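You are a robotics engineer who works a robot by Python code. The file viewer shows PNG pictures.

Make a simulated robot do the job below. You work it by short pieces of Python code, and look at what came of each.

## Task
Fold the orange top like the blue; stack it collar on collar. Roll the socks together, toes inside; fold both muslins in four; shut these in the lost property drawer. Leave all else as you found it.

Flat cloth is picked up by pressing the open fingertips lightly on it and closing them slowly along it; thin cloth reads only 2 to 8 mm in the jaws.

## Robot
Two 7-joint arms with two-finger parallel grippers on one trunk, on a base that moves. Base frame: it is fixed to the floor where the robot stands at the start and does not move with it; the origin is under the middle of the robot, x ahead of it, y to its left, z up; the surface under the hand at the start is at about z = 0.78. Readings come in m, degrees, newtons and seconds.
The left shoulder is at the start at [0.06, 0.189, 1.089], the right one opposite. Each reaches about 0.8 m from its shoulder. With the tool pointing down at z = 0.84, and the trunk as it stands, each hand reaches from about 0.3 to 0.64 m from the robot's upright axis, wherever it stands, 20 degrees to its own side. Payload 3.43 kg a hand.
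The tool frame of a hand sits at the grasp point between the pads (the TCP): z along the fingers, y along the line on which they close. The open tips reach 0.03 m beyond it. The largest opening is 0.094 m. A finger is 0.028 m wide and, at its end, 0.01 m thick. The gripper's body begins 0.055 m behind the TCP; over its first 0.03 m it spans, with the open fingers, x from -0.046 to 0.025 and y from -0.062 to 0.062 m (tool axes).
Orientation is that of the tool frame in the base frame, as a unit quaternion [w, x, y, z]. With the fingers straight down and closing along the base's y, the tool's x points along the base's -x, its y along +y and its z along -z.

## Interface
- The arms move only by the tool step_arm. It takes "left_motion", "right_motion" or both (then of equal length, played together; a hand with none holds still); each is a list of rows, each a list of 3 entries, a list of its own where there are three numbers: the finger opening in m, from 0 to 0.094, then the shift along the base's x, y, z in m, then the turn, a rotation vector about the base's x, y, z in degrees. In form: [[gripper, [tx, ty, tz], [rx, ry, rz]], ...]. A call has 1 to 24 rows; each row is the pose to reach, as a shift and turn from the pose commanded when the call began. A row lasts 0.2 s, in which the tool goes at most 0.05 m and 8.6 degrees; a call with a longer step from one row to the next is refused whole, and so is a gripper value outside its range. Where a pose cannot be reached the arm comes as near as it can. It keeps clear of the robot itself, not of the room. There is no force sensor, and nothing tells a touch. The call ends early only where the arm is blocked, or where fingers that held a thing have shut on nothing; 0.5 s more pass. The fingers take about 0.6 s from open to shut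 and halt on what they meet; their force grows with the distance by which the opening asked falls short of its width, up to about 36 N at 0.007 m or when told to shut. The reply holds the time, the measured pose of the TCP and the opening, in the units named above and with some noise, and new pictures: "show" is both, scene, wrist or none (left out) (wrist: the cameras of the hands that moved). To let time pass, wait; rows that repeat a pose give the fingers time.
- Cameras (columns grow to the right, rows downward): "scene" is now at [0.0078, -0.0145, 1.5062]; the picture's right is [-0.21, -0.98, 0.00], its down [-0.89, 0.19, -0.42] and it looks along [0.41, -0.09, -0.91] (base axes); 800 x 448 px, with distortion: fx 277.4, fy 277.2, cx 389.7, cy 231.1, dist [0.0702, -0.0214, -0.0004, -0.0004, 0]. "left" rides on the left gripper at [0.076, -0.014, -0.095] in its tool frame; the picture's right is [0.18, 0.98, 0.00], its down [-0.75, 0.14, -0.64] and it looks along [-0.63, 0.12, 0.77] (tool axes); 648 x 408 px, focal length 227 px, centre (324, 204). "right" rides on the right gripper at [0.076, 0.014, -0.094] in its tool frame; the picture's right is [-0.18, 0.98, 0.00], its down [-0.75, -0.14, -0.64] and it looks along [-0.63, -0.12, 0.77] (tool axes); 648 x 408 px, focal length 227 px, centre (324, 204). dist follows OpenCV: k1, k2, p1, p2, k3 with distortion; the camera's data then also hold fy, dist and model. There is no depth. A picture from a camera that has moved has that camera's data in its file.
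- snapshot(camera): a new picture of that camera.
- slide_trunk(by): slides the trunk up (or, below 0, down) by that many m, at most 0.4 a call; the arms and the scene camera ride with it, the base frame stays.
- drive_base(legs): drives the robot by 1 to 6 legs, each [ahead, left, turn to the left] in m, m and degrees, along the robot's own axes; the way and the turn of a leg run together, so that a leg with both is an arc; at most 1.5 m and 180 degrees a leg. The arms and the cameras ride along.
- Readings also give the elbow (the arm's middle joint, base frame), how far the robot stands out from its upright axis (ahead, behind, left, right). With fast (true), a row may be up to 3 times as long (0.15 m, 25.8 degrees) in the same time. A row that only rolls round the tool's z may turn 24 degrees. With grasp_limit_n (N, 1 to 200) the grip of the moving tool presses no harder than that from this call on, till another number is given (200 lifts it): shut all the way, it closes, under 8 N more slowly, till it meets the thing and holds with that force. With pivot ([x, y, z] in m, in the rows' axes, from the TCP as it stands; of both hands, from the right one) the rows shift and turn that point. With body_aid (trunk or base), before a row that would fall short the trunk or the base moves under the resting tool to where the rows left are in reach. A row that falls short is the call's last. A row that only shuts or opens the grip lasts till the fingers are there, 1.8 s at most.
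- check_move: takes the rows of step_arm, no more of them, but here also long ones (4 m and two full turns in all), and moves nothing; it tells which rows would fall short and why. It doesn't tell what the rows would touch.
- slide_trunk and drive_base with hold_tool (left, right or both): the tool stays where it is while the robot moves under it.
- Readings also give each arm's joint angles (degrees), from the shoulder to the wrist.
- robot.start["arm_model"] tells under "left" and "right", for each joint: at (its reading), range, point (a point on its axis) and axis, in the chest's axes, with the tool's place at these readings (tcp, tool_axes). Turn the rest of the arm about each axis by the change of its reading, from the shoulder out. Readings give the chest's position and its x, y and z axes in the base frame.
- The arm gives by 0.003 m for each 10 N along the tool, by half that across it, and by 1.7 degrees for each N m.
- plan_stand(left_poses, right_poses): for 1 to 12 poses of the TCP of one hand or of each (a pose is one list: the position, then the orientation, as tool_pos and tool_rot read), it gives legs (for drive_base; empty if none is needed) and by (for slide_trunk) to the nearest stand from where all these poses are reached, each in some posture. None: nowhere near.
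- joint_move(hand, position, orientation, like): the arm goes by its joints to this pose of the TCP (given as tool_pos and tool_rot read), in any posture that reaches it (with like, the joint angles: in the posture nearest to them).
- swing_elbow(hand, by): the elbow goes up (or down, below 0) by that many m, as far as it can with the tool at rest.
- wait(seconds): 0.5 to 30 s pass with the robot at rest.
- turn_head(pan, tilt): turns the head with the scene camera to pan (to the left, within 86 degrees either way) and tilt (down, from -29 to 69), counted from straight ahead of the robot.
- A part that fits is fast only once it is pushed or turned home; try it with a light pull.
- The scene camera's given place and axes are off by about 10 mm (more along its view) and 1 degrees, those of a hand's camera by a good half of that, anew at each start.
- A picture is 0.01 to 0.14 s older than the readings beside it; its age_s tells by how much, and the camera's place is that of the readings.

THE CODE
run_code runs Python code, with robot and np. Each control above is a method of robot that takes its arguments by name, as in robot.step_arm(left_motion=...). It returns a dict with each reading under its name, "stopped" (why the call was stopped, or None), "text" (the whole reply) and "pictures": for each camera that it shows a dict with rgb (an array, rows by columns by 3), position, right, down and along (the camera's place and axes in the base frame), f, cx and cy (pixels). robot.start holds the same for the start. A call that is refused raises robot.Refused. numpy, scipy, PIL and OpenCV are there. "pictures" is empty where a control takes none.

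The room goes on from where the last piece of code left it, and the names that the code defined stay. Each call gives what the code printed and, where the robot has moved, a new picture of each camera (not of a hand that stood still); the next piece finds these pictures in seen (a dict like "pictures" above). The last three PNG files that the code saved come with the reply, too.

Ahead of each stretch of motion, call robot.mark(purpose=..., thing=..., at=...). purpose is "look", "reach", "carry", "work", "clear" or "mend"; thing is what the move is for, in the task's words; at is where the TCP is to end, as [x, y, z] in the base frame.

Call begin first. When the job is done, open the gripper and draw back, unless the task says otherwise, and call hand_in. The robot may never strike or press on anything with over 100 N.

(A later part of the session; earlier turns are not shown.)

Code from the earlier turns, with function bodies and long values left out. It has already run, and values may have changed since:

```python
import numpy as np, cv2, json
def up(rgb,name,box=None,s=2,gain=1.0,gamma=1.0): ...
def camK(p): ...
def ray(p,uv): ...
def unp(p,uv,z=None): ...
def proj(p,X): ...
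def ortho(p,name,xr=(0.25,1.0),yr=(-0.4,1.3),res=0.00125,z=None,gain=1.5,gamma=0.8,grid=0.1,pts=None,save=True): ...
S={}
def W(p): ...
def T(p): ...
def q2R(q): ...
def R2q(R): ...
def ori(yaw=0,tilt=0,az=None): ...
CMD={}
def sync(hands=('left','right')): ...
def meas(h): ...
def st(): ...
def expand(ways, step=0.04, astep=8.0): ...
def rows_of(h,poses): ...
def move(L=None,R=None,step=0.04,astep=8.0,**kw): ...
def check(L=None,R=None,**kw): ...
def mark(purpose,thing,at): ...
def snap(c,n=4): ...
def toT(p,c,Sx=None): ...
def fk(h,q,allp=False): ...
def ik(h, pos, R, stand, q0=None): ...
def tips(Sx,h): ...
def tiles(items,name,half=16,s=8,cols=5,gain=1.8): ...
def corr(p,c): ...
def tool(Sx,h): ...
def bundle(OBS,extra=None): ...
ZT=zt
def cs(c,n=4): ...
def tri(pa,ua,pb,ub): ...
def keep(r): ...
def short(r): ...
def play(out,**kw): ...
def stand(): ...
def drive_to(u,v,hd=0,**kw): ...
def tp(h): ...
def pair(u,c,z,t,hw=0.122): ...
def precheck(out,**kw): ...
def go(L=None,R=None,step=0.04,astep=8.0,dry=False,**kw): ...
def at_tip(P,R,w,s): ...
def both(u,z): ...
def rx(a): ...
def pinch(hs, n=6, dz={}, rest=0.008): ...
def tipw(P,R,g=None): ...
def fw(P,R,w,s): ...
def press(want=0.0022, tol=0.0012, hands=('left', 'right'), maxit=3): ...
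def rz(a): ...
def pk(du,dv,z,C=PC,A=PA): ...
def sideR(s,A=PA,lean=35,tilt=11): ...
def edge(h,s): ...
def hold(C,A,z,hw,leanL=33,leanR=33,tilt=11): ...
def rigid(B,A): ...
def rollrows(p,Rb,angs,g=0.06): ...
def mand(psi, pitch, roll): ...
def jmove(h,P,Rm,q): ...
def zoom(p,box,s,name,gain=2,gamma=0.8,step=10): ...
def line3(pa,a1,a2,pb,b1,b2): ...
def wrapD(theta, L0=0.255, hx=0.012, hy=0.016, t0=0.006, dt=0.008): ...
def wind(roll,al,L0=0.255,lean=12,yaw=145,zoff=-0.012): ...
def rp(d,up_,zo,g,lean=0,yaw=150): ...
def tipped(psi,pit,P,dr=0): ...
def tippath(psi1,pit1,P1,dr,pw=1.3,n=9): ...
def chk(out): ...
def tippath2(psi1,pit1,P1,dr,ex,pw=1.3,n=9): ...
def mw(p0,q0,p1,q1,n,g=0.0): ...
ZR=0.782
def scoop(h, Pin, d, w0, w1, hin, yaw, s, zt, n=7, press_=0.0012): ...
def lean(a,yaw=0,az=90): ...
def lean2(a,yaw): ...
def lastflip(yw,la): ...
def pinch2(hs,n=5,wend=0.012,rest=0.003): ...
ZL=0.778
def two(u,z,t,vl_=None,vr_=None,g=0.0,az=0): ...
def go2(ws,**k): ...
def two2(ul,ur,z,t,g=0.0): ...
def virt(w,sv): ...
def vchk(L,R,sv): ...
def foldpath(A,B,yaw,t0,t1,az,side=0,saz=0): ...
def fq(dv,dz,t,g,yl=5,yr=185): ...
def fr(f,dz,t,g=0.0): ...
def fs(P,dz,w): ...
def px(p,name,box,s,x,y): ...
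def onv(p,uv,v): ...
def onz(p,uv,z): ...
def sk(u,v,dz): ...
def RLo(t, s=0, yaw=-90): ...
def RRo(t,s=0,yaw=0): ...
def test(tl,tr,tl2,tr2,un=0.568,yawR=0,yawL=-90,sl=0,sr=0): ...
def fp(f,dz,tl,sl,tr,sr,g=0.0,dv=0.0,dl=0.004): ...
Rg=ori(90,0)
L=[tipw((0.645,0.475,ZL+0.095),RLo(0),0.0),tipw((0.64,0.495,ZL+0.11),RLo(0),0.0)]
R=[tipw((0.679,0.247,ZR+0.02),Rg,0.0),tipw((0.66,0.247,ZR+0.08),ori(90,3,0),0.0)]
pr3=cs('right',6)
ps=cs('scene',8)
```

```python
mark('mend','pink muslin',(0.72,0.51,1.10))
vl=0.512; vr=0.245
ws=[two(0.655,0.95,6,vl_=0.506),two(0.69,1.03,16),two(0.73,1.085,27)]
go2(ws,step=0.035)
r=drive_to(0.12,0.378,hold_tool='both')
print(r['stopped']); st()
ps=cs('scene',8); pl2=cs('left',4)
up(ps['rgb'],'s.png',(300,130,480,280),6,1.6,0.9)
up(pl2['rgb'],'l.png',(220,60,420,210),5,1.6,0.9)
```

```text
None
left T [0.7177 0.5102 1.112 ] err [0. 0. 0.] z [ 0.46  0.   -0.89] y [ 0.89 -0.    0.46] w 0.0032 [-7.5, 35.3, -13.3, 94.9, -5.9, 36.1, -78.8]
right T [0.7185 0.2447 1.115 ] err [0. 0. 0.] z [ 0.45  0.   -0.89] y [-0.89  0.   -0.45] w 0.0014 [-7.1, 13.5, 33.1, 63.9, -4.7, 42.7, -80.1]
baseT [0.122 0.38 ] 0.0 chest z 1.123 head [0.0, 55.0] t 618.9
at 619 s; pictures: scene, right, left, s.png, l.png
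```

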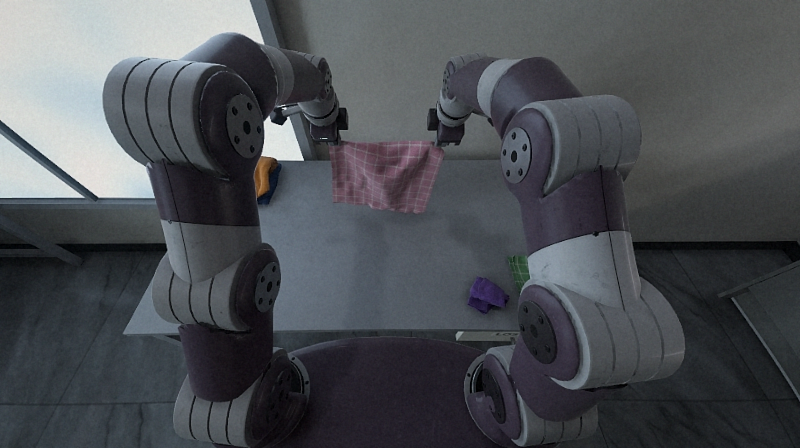

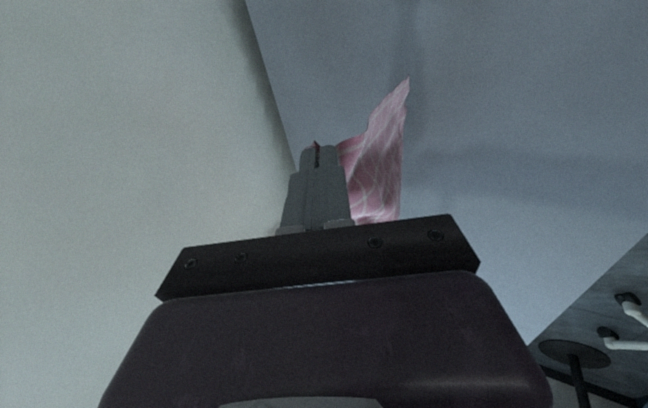

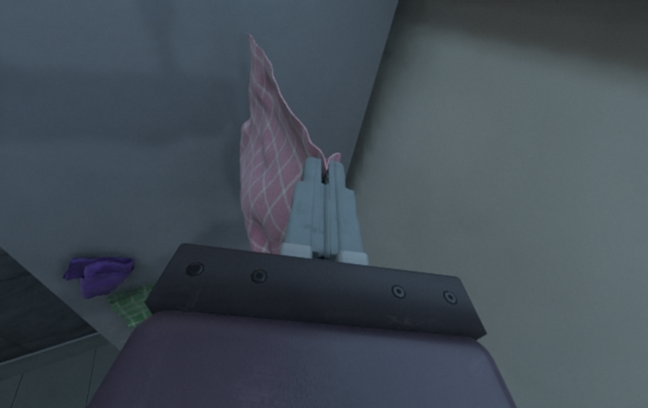

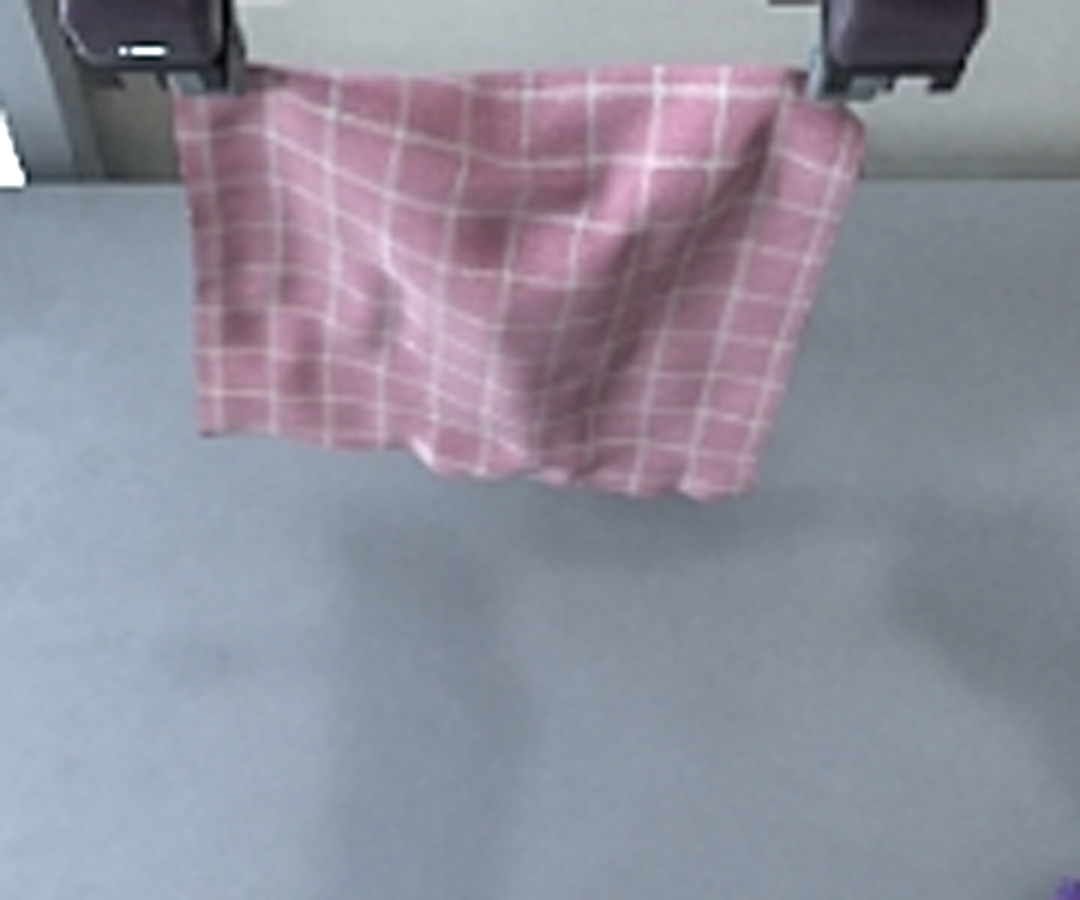

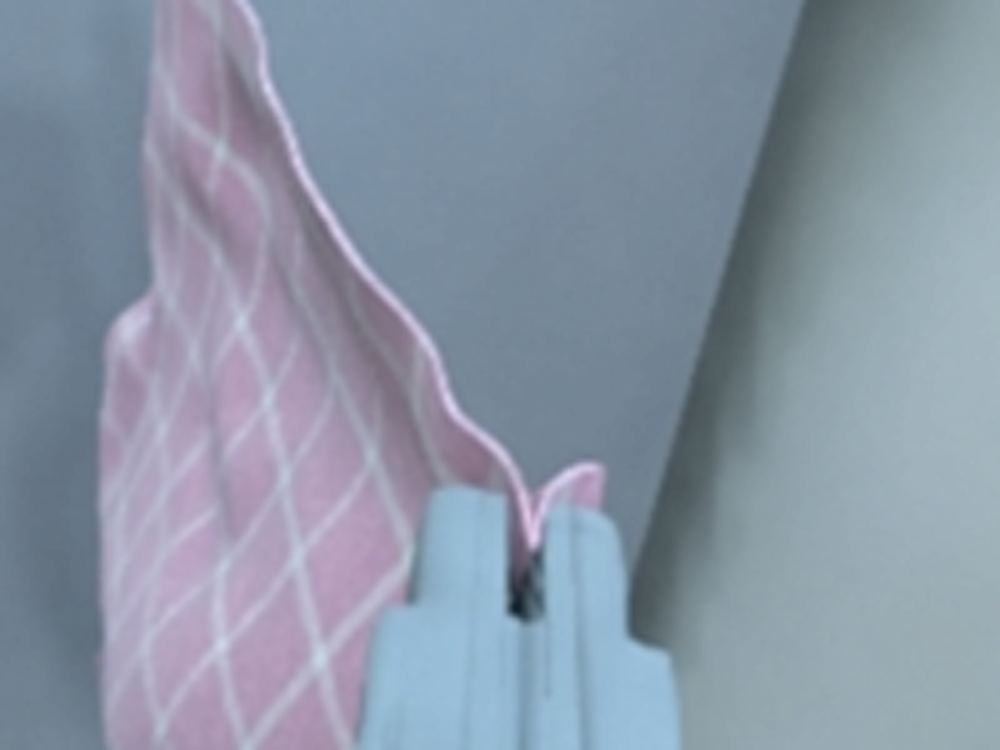

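```python
mark('work','pink muslin',(0.45,0.512,0.822))
ws=[two2(0.745,0.735,1.07,28),two2(0.735,0.725,1.035,26),two2(0.69,0.675,0.985,21),two2(0.595,0.575,0.90,13),two2(0.505,0.485,0.825,5),two2(0.462,0.44,0.79,0)]
go2(ws,step=[0.02,0.02,0.025,0.03,0.03,0.025])
go(L=[tipw((0.457,vl,0.79),ori(-90,0),0.02),tipw((0.450,vl,0.81),ori(-90,0),0.024),tipw((0.465,vl-0.005,0.83),ori(-90,0),0.024)],step=0.02)
st()
ps=cs('scene',6); pl2=cs('left',6); pr3=cs('right',4)
ortho(ps,'so.png',xr=(0.36,0.78),yr=(0.18,0.6),res=0.0005,z=ZT+0.002,grid=0.05,gain=1.5)
up(pl2['rgb'],'l.png',(220,60,440,210),5,1.6,0.9)
ortho(pl2,'lo.png',xr=(0.38,0.56),yr=(0.40,0.56),res=0.00025,z=ZL+0.002,grid=0.02,gain=1.4)
```

```text
left T [0.4649 0.5081 0.8606] err [-0.1  1.1  0.6] z [ 0.  0. -1.] y [1. 0. 0.] w 0.0246 [-12.0, 44.1, -3.6, 137.2, -0.9, 2.2, -77.2]
right T [0.4393 0.2447 0.825 ] err [-0.7 -0.3  1. ] z [-0. -0. -1.] y [-1.  0.  0.] w 0.0014 [-12.2, 8.5, 64.6, 98.3, -0.1, 8.6, -77.6]
baseT [0.122 0.38 ] 0.0 chest z 1.1231 head [0.0, 55.0] t 626.1
at 626 s; pictures: scene, right, left, so.png, l.png, lo.png
```

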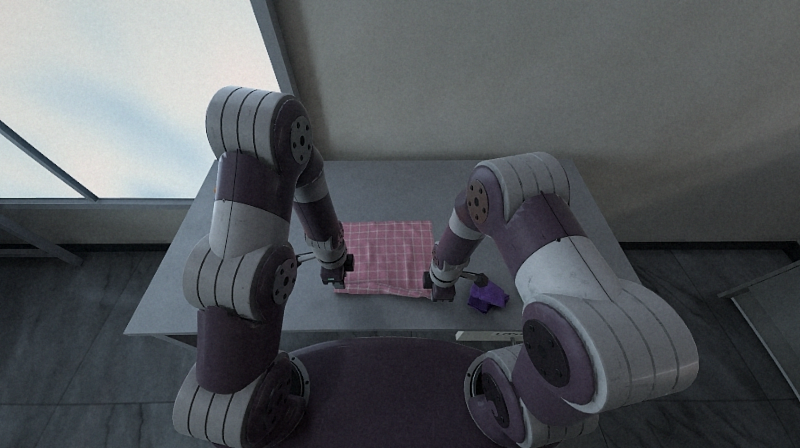

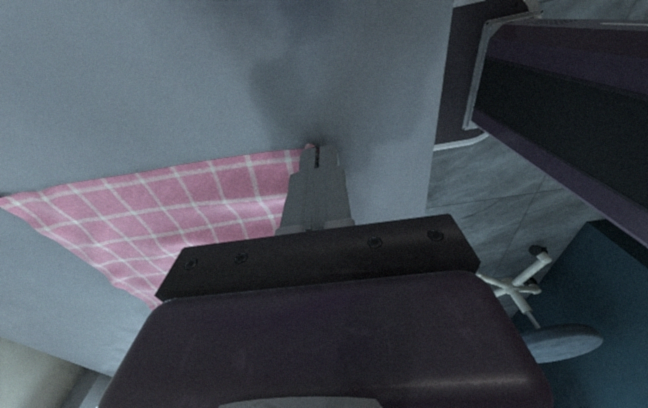

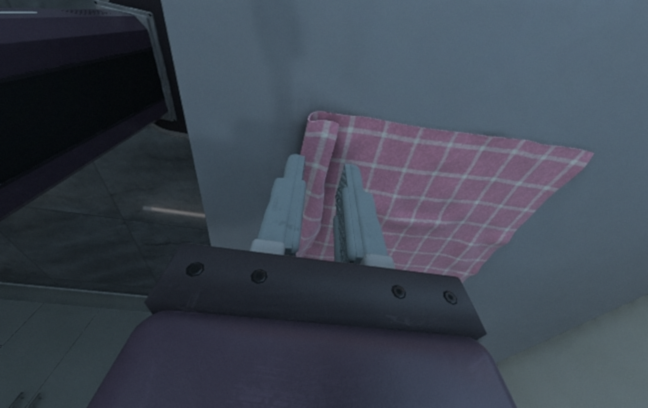

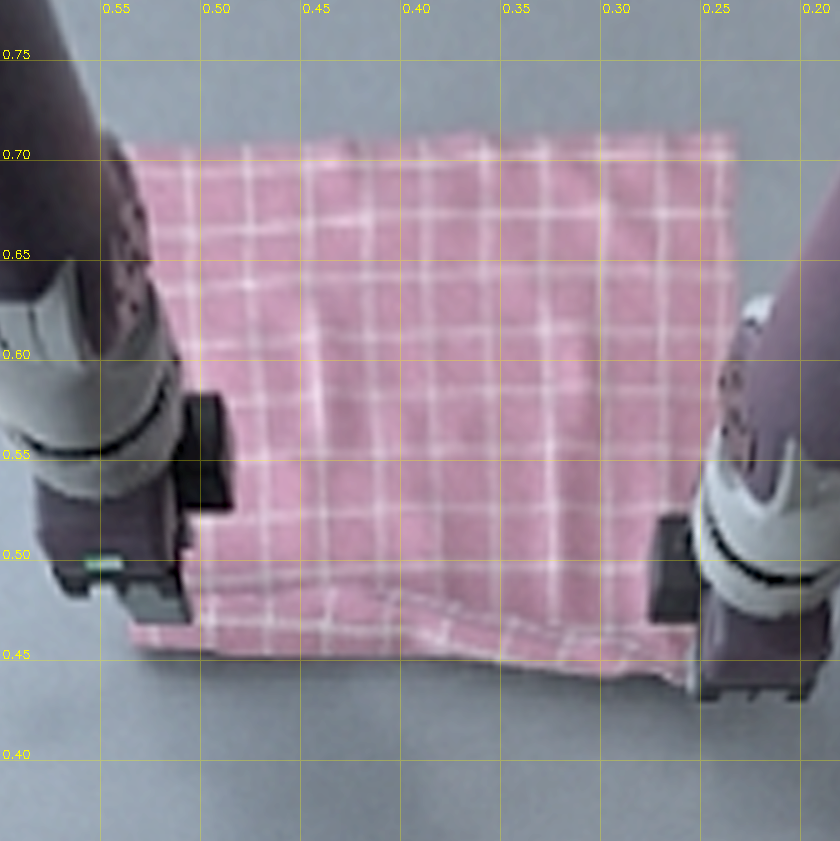

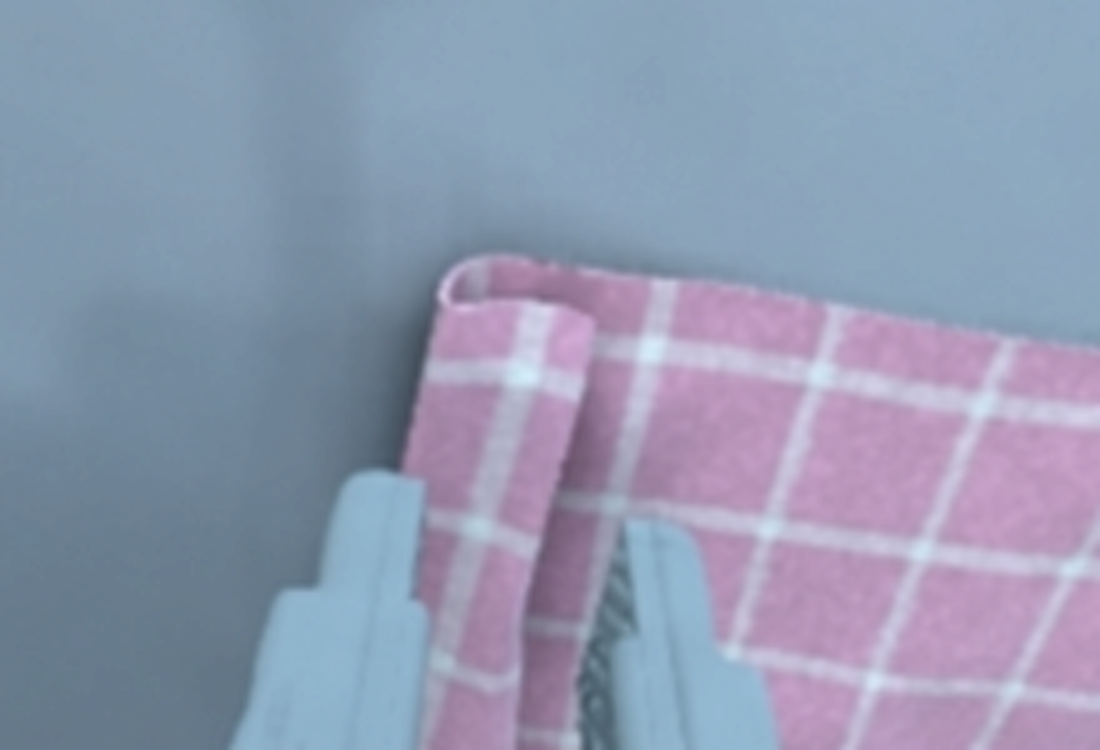

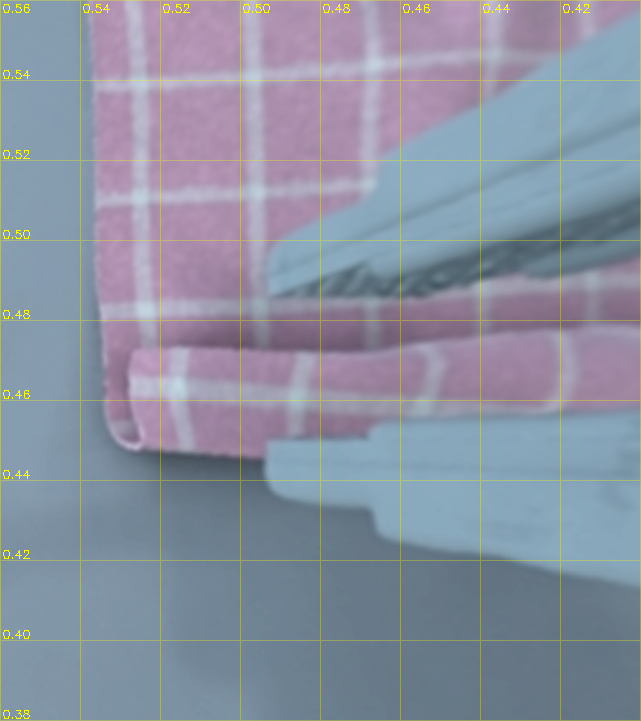

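```python
mark('mend','pink muslin',(0.445,0.518,0.808))
L=[tipw((0.475,0.512,0.825),ori(-90,0),0.015),tipw((0.488,0.516,0.815),ori(-90,1,180),0.005),tipw((0.492,0.518,0.805),ori(-90,2,180),0.0)]
R=[tipw((0.436,vr,0.794),ori(90,0),0.02),tipw((0.430,vr,0.812),ori(90,0),0.022),tipw((0.45,vr+0.008,0.835),ori(90,0),0.02)]
go(L=L,R=R,step=0.02)
pr3=cs('right',6)
up(pr3['rgb'],'r.png',(220,60,440,210),5,1.4,0.9)
ortho(pr3,'ro.png',xr=(0.38,0.56),yr=(0.20,0.36),res=0.00025,z=ZR+0.002,grid=0.02,gain=1.3)
```

```text
at 628 s; pictures: scene, right, left, r.png, ro.png
```

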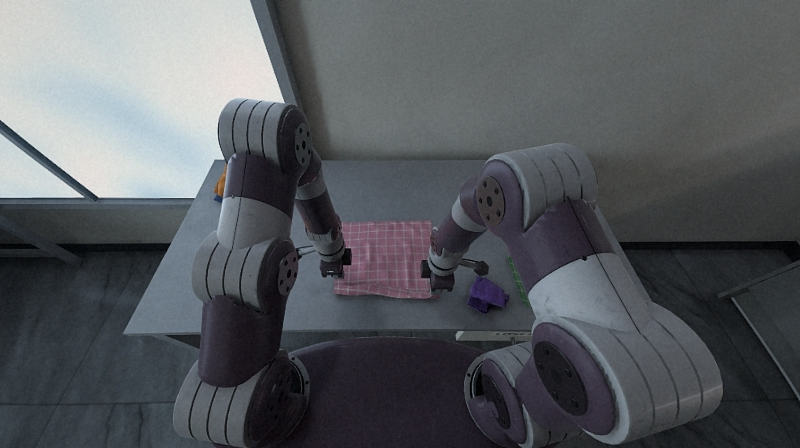

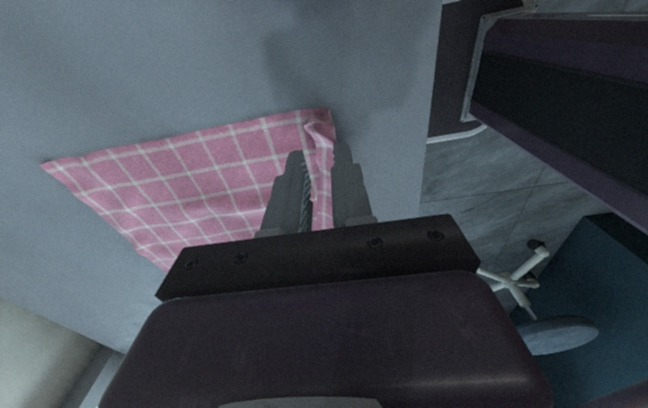

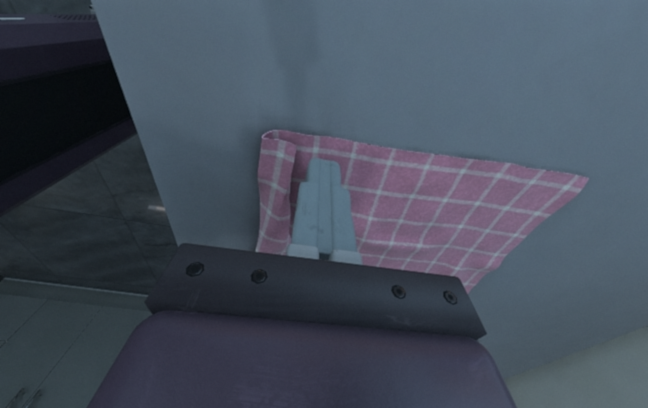

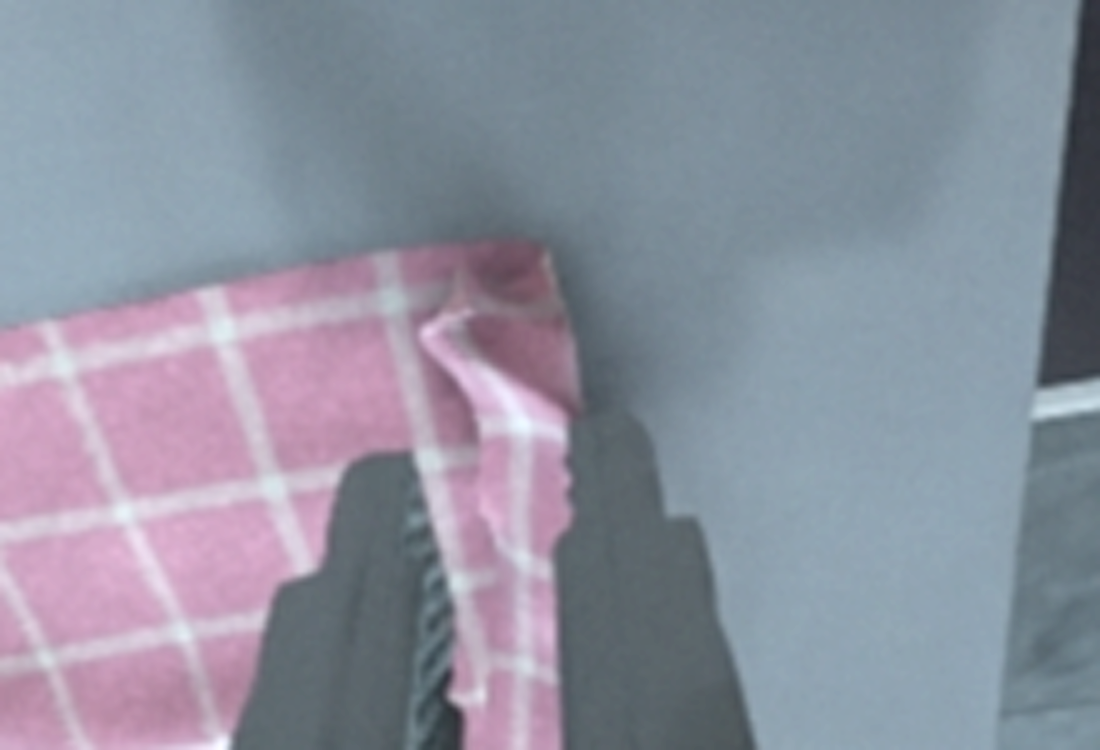

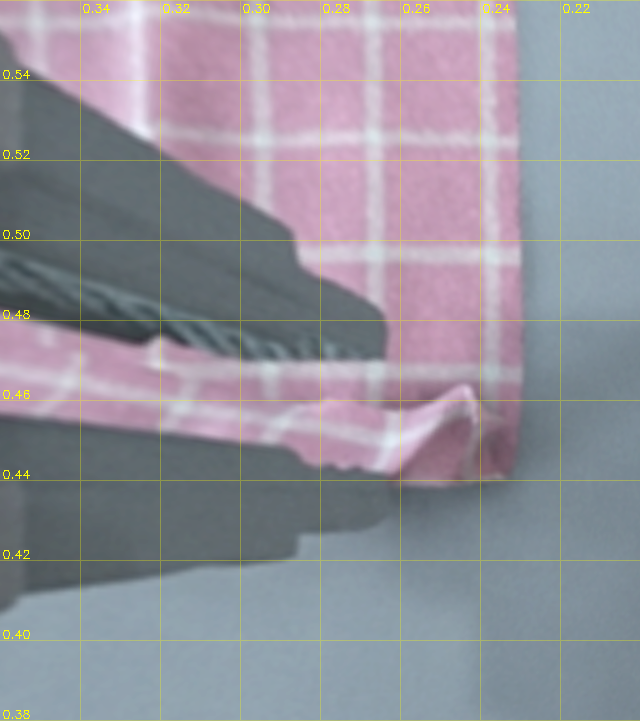

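```python
def rscoop(P,zt,yaw,s,az,w1,n=8,gap=0.0022,pr=0.0012):
    out=[]
    for w in np.r_[0.0,np.linspace(0.014,w1,n)]:
        th=min(5.0,np.degrees(np.arcsin(gap/(w+0.01))))
        R_=ori(yaw,th,az); out.append([at_tip([P[0],P[1],zt-pr+0.01*np.sin(np.radians(th))],R_,w,s),R_,w])
    return out
oL=rscoop((0.490,0.519),ZL,-90,1,180,0.094,9); oR=rscoop((0.478,0.248),ZR+0.0006,90,-1,180,0.085,9)
go(L=[(oL[0][0]+[0.002,0,0.015],oL[0][1],0.0),tuple(oL[0])],R=[(oR[0][0]+[0.002,0,0.018],oR[0][1],0.0),tuple(oR[0])],step=0.025)
print(meas('left')-CMD['left'][0],meas('right')-CMD['right'][0])
o={'left':oL[1:],'right':oR[1:]}
print(chk(o)); play(o)
st()
pl2=cs('left',4); pr3=cs('right',4)
up(pl2['rgb'],'l.png',(200,80,460,240),4,1.6,0.9)
up(pr3['rgb'],'r.png',(200,80,460,240),4,1.4,0.9)
```

```text
[-0.0001667   0.00099901  0.0021426 ] [-0.0007099  -0.00014387  0.0013426 ]
(True, 'every row is in reach')
left T [0.4449 0.519  0.8101] err [ 1.2 -0.   2.1] z [-0.01 -0.   -1.  ] y [ 1.   -0.   -0.01] w 0.094 [-10.2, 41.8, 19.0, 125.5, -3.9, -5.8, -76.0]
right T [0.4354 0.2478 0.8139] err [-0.8 -0.2  1.3] z [-0.02 -0.   -1.  ] y [-1.    0.    0.02] w 0.0853 [-13.0, 10.3, 65.9, 96.4, 0.8, 8.5, -77.7]
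baseT [0.122 0.38 ] 0.0 chest z 1.1223 head [0.0, 55.0] t 631.2
at 631 s; pictures: scene, right, left, l.png, r.png
```

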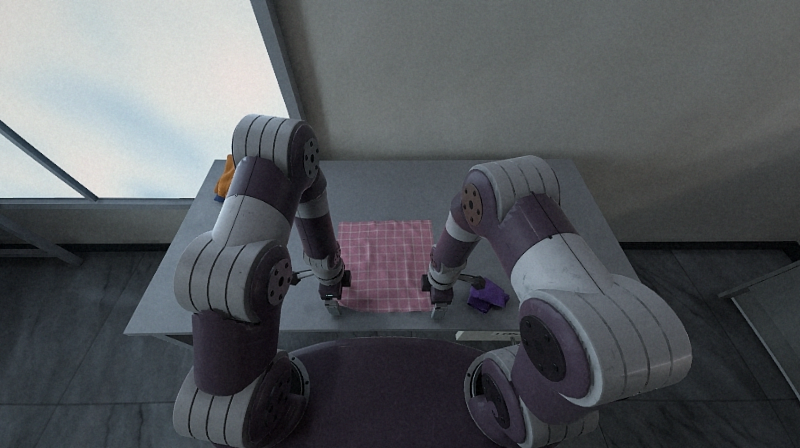

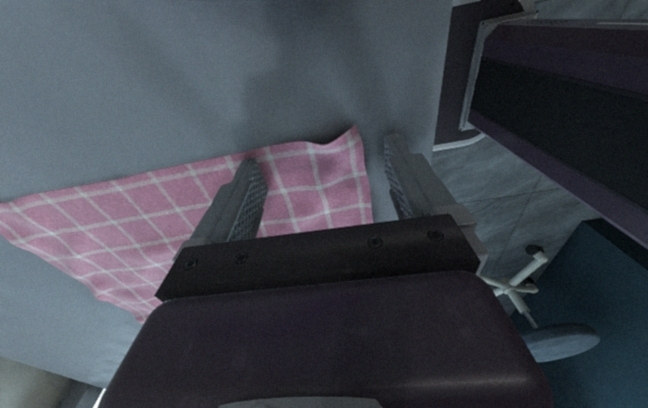

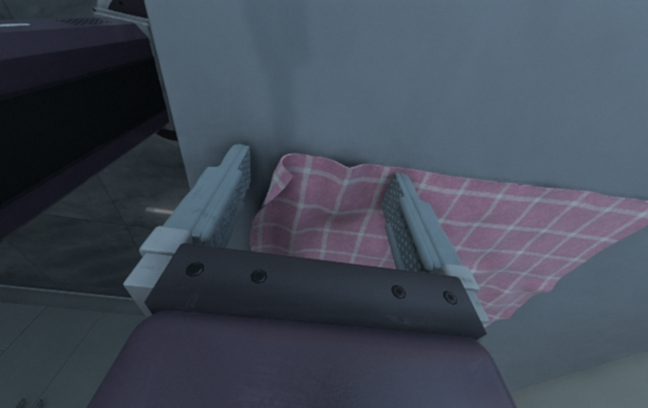

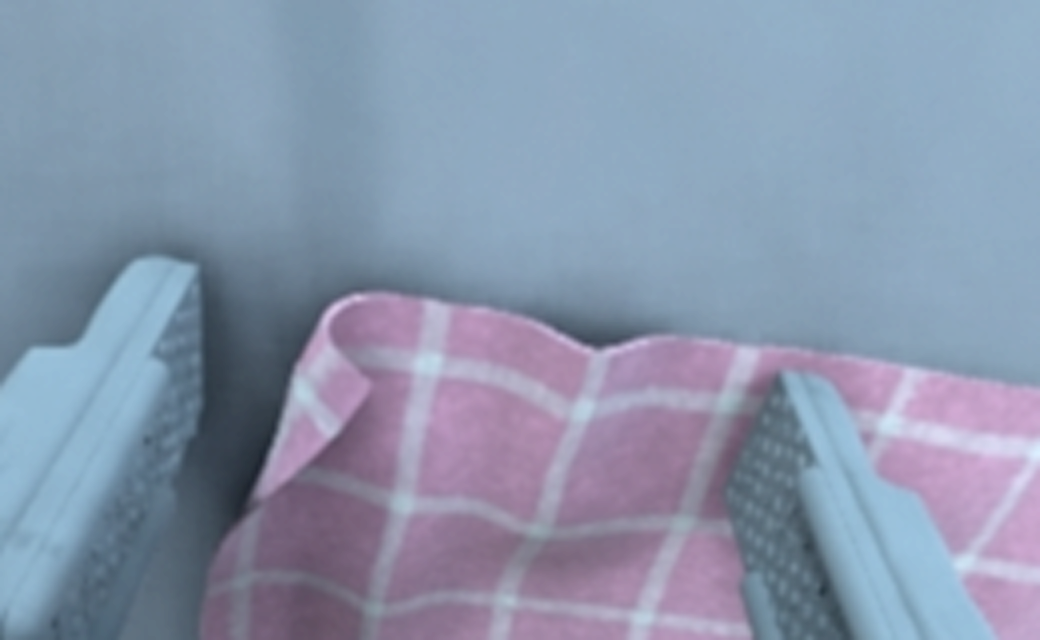

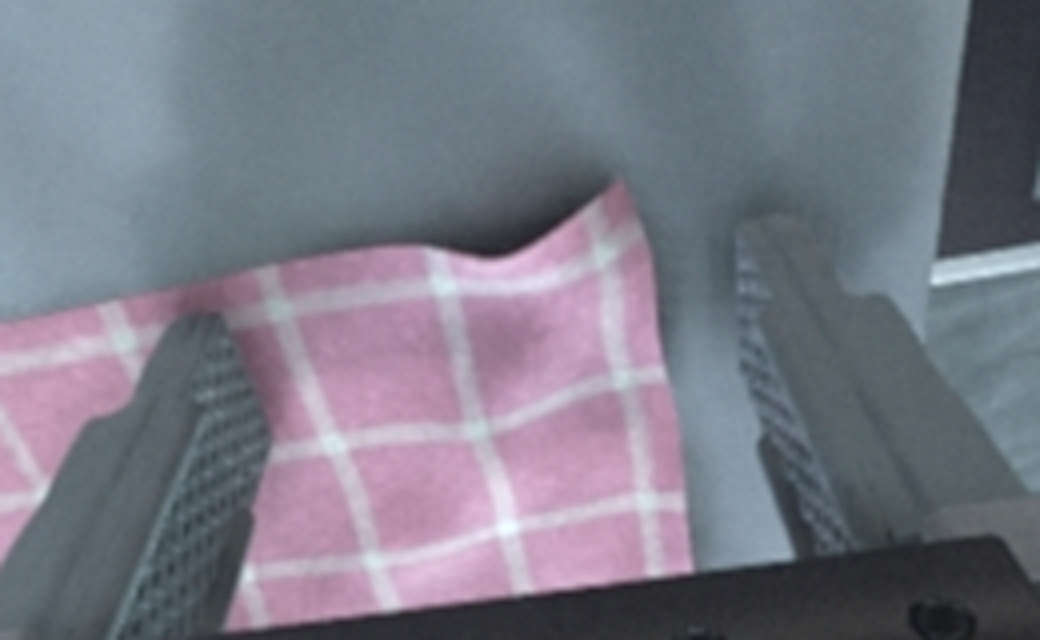

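```python
mark('reach','pink muslin',(0.675,0.517,0.84))
L=[tipw((0.447,0.519,ZL+0.035),ori(-90,0),0.094),tipw((0.56,0.518,ZL+0.055),ori(-90,0),0.05),tipw((0.672,0.515,ZL+0.03),ori(-90,0),0.03)]
R=[tipw((0.44,0.248,ZR+0.035),ori(90,0),0.085),tipw((0.565,0.25,ZR+0.055),ori(90,0),0.05),tipw((0.687,0.252,ZR+0.03),ori(90,0),0.03)]
go(L=L,R=R,step=0.04)
st()
pl2=cs('left',6); pr3=cs('right',6); ps=cs('scene',8)
ortho(pl2,'lo.png',xr=(0.60,0.74),yr=(0.44,0.56),res=0.00025,z=ZL+0.001,grid=0.02,gain=1.4)
ortho(pr3,'ro.png',xr=(0.61,0.75),yr=(0.20,0.32),res=0.00025,z=ZR+0.001,grid=0.02,gain=1.3)
ortho(ps,'so.png',xr=(0.36,0.78),yr=(0.18,0.6),res=0.0005,z=ZT+0.002,grid=0.05,gain=1.5)
```

```text
left T [0.6727 0.5151 0.8374] err [ 0.7  0.1 -0.6] z [ 0.   -0.01 -1.  ] y [ 1. -0.  0.] w 0.03 [-6.0, 64.5, -4.3, 83.1, 0.5, 36.5, -84.6]
right T [0.6862 0.2515 0.8421] err [-0.8 -0.5  0.1] z [ 0. -0. -1.] y [-1. -0. -0.] w 0.0302 [-7.1, 49.7, 32.9, 51.3, -0.2, 45.9, -82.8]
baseT [0.122 0.38 ] 0.0 chest z 1.1221 head [0.0, 55.0] t 634.1
at 634 s; pictures: scene, right, left, lo.png, ro.png, so.png
```

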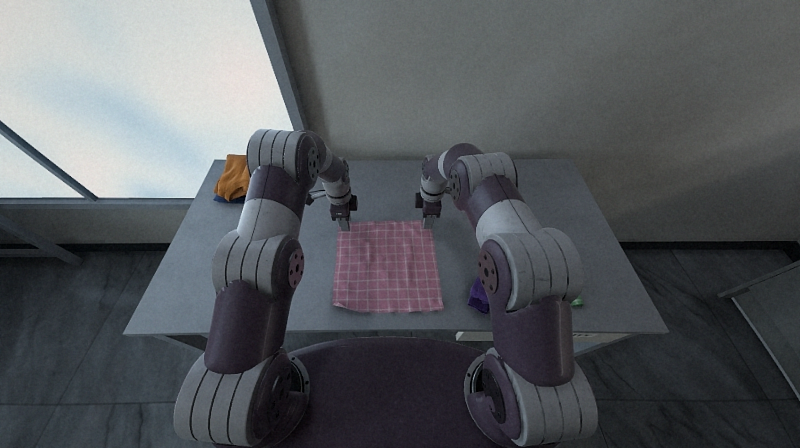

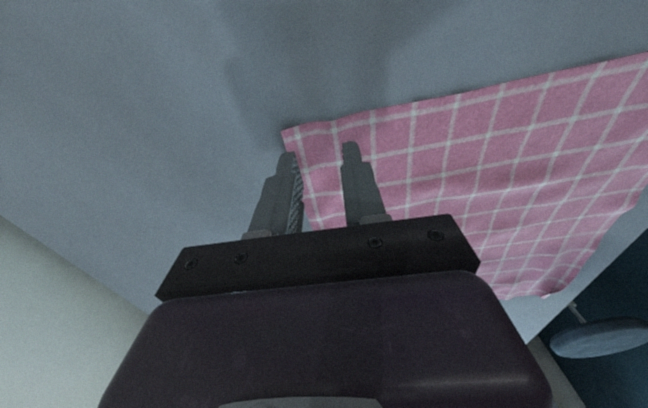

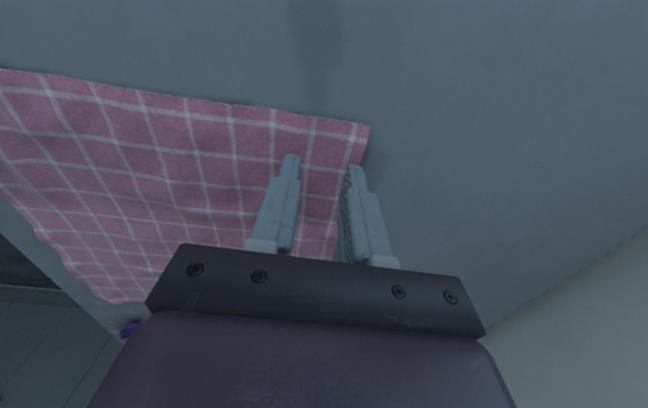

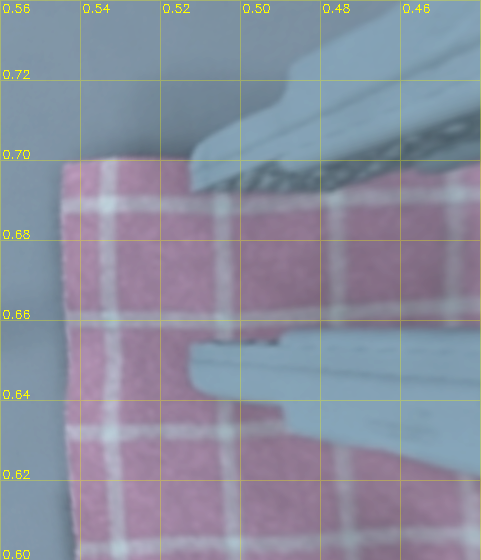

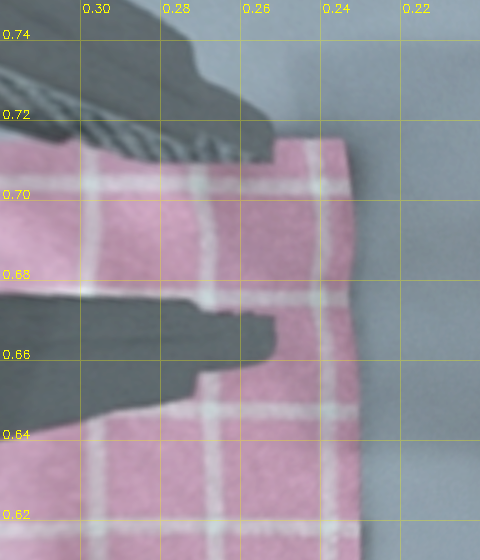

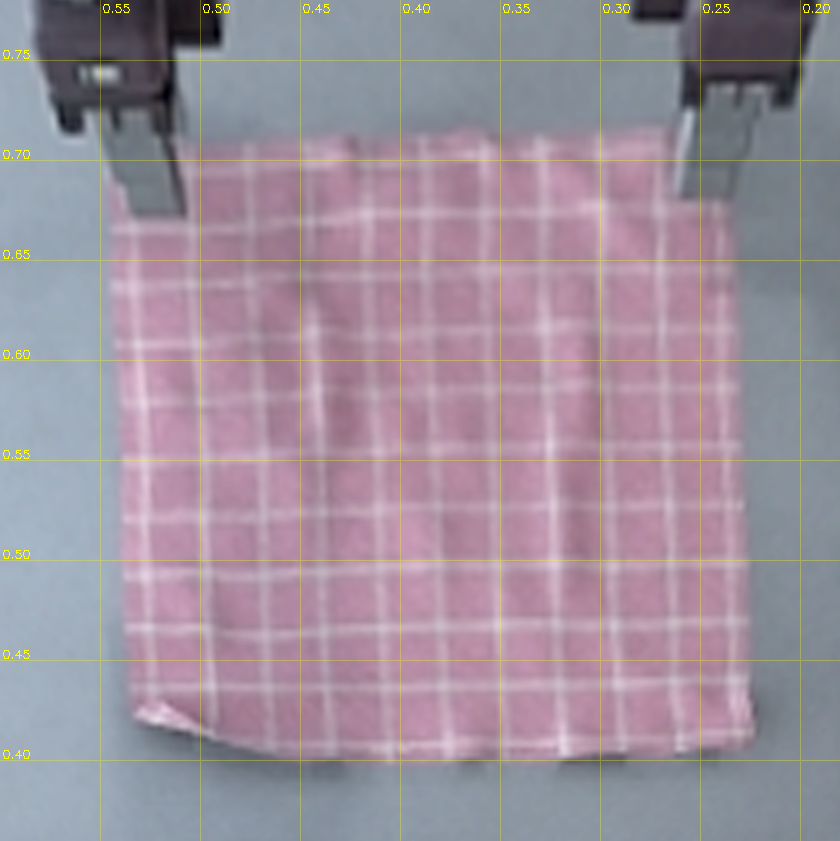

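```python
go(L=[tipw((0.677,0.527,ZL+0.012),ori(-90,0),0.03),tipw((0.677,0.527,ZL-0.002),ori(-90,0),0.03)],
   R=[tipw((0.694,0.251,ZR+0.012),ori(90,0),0.03),tipw((0.694,0.251,ZR-0.001),ori(90,0),0.03)],step=0.02)
press(0.0025,0.0012)
pinch2({'left':0,'right':0},6)
print(S['left_width'],S['right_width'])
pl2=cs('left',4); pr3=cs('right',4)
up(pl2['rgb'],'l.png',(250,110,410,220),6,1.6,0.9)
up(pr3['rgb'],'r.png',(240,100,400,210),6,1.4,0.9)
```

```text
press {'left': (np.float64(0.8082), np.float64(2.2)), 'right': (np.float64(0.8142), np.float64(3.2))}
0.0019 0.0027
at 643 s; pictures: scene, right, left, l.png, r.png
```

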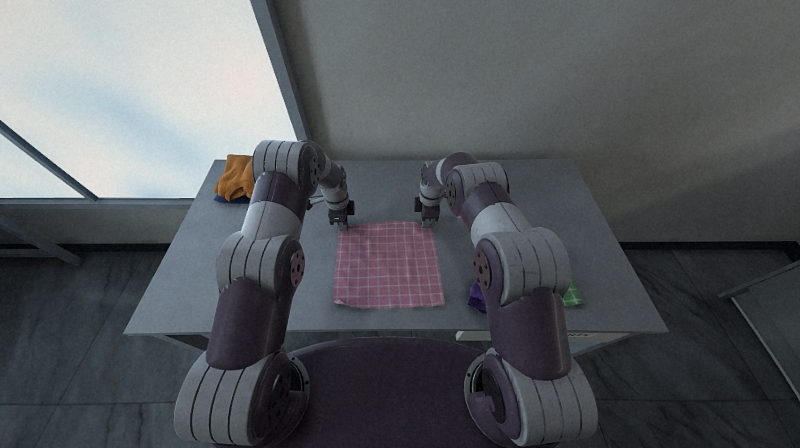

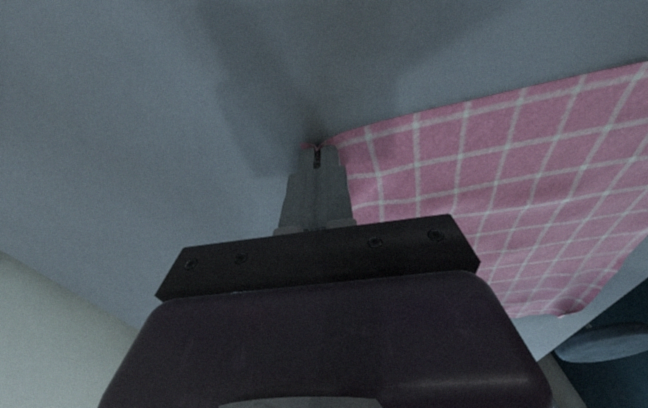

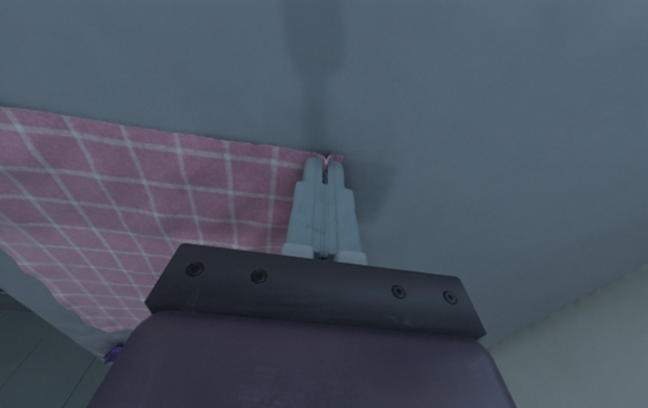

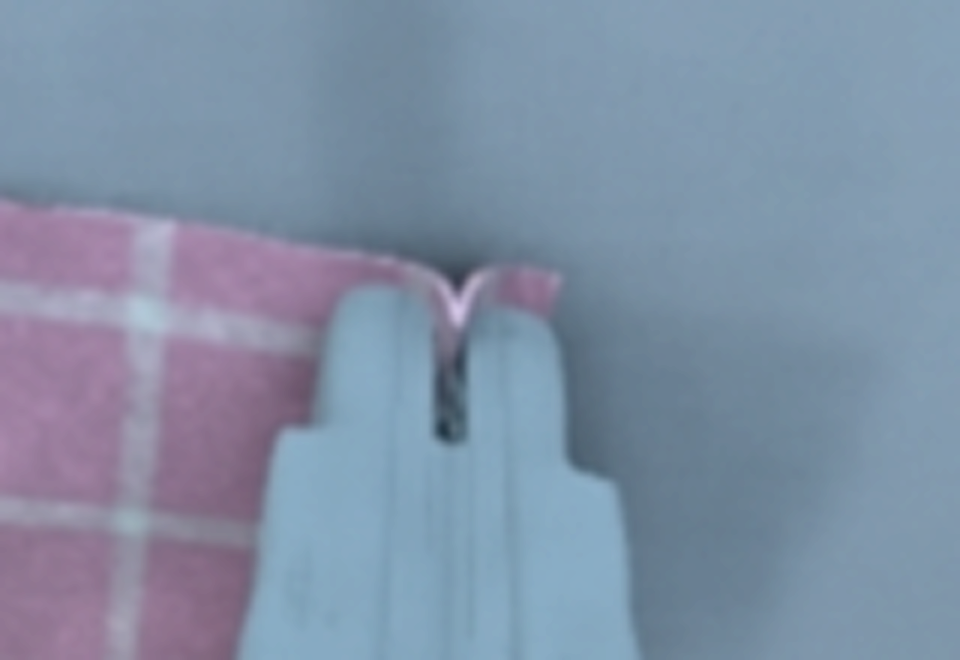

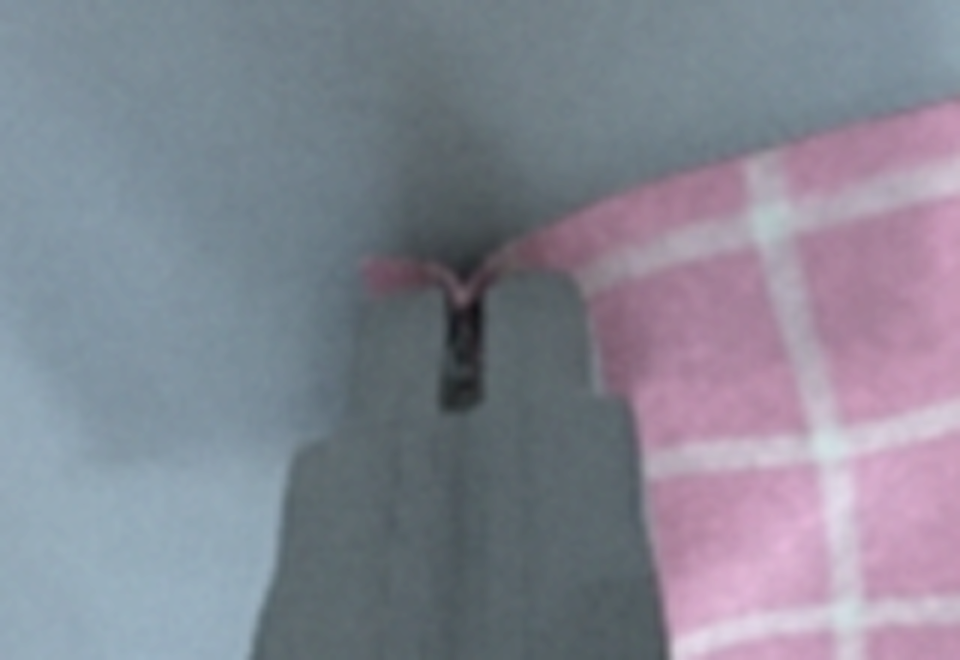

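```python
mark('work','pink muslin',(0.446,0.510,0.82))
A0=np.array([0.677,0.527]); A1=np.array([0.447,0.511]); B0=np.array([0.694,0.251]); B1=np.array([0.460,0.236])
def fp(f,dz,t,g=0.0,du=0.0):
    return tipw([*(A0+(A1-A0)*f+[du,0]),ZL+dz],ori(-90,t,0),g),tipw([*(B0+(B1-B0)*f+[du,0]),ZR+dz],ori(90,t,0),g)
for tt in (10,6,2,0):
    ws=[fp(0.04,0.035,2),fp(0.2,0.07,3),fp(0.5,0.092,3),fp(0.78,0.068,tt*0.6),fp(0.94,0.032,tt),fp(1.0,0.012,tt)]
    ok,tx=chk(expand({'left':[w[0] for w in ws],'right':[w[1] for w in ws]},0.025))
    if ok: break
print(tt,ok)
go2(ws,step=0.025)
st()
pl2=cs('left',6); pr3=cs('right',6)
ortho(pl2,'lo.png',xr=(0.37,0.59),yr=(0.44,0.57),res=0.0003,z=ZL+0.001,grid=0.02,gain=1.4)
ortho(pr3,'ro.png',xr=(0.37,0.59),yr=(0.19,0.32),res=0.0003,z=ZR+0.001,grid=0.02,gain=1.3)
```

```text
10 True
left T [0.4418 0.5109 0.8198] err [ 0.  -0.1  0.3] z [ 0.17 -0.01 -0.98] y [0.98 0.   0.17] w 0.0019 [-14.0, -9.9, 87.7, 89.6, -35.7, 3.4, -40.4]
right T [0.4536 0.2365 0.8244] err [-1.1  0.5  0.9] z [ 0.17 -0.   -0.99] y [-0.99 -0.   -0.17] w 0.0019 [-11.4, -9.0, 86.3, 88.5, -25.0, 5.0, -53.8]
baseT [0.122 0.38 ] 0.0 chest z 1.1222 head [0.0, 55.0] t 647.1
at 647 s; pictures: scene, right, left, lo.png, ro.png
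```

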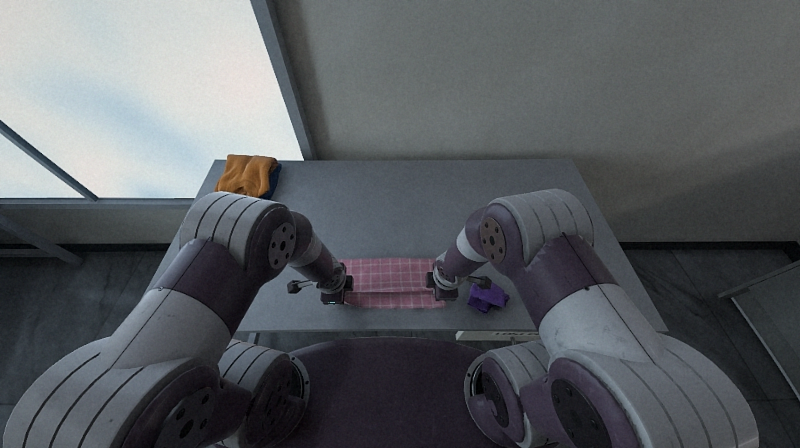

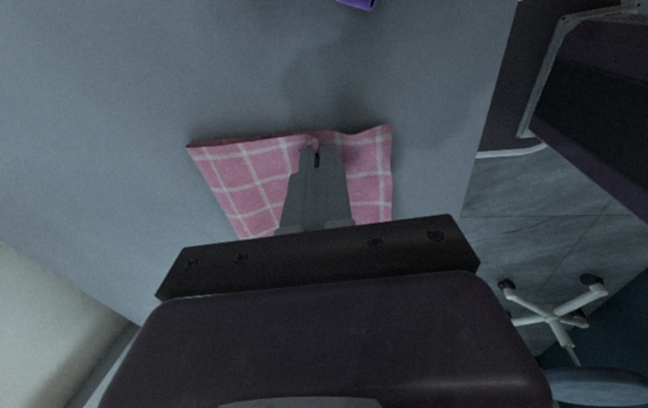

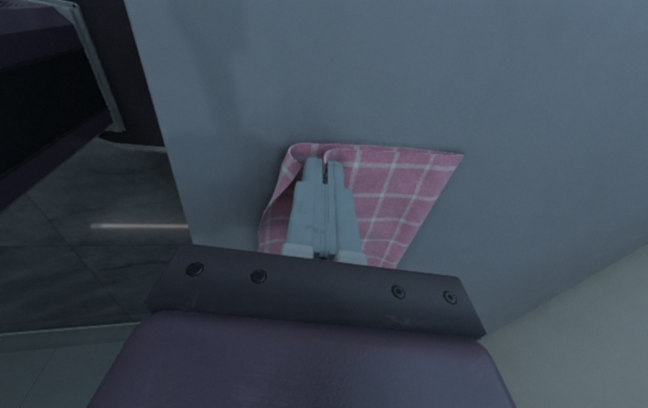

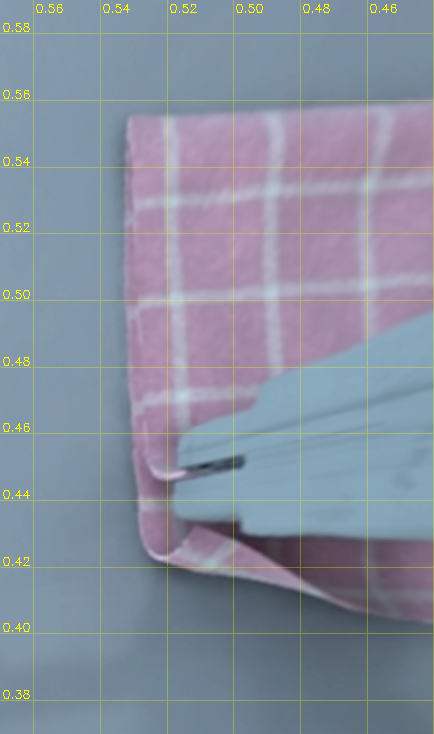

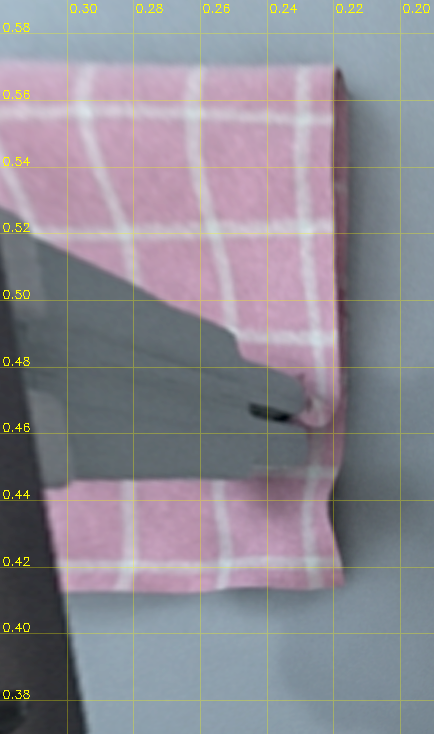

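```python
B1=np.array([0.455,0.236])
ws=[fp(1,0.011,8,0.0),fp(1,0.011,6,0.02,-0.004),fp(1,0.03,3,0.022,-0.010),fp(1,0.038,0,0.012,0.02),fp(1,0.032,0,0.0,0.04)]
go2(ws,step=0.02)
st()
pl2=cs('left',6); pr3=cs('right',6)
ortho(pl2,'lo.png',xr=(0.37,0.59),yr=(0.44,0.57),res=0.0003,z=ZL+0.001,grid=0.02,gain=1.4)
ortho(pr3,'ro.png',xr=(0.37,0.59),yr=(0.19,0.32),res=0.0003,z=ZR+0.001,grid=0.02,gain=1.3)
```

```text
CHECK(7 rows): left hand would fall short: row 7 (row 7: the arm can't take that pose from this posture; short by 0.012 m and 1.0 degrees; another posture of the arm reaches the last pose; with body_aid the robot looks for a place from which the rows are in reach)
Traceback (most recent call last):
  File "code222", line 3, in <module>
    go2(ws,step=0.02)
    ~~~^^^^^^^^^^^^^^
  File "code142", line 6, in go2
    def go2(ws,**k): return go(L=[w[0] for w in ws],R=[w[1] for w in ws],**k)
                            ~~^^^^^^^^^^^^^^^^^^^^^^^^^^^^^^^^^^^^^^^^^^^^^^^
  File "code23", line 16, in go
    if not ok: raise RuntimeError('not run')
               ^^^^^^^^^^^^^^^^^^^^^^^^^^^^^
RuntimeError: not run
at 647 s; pictures: scene
```

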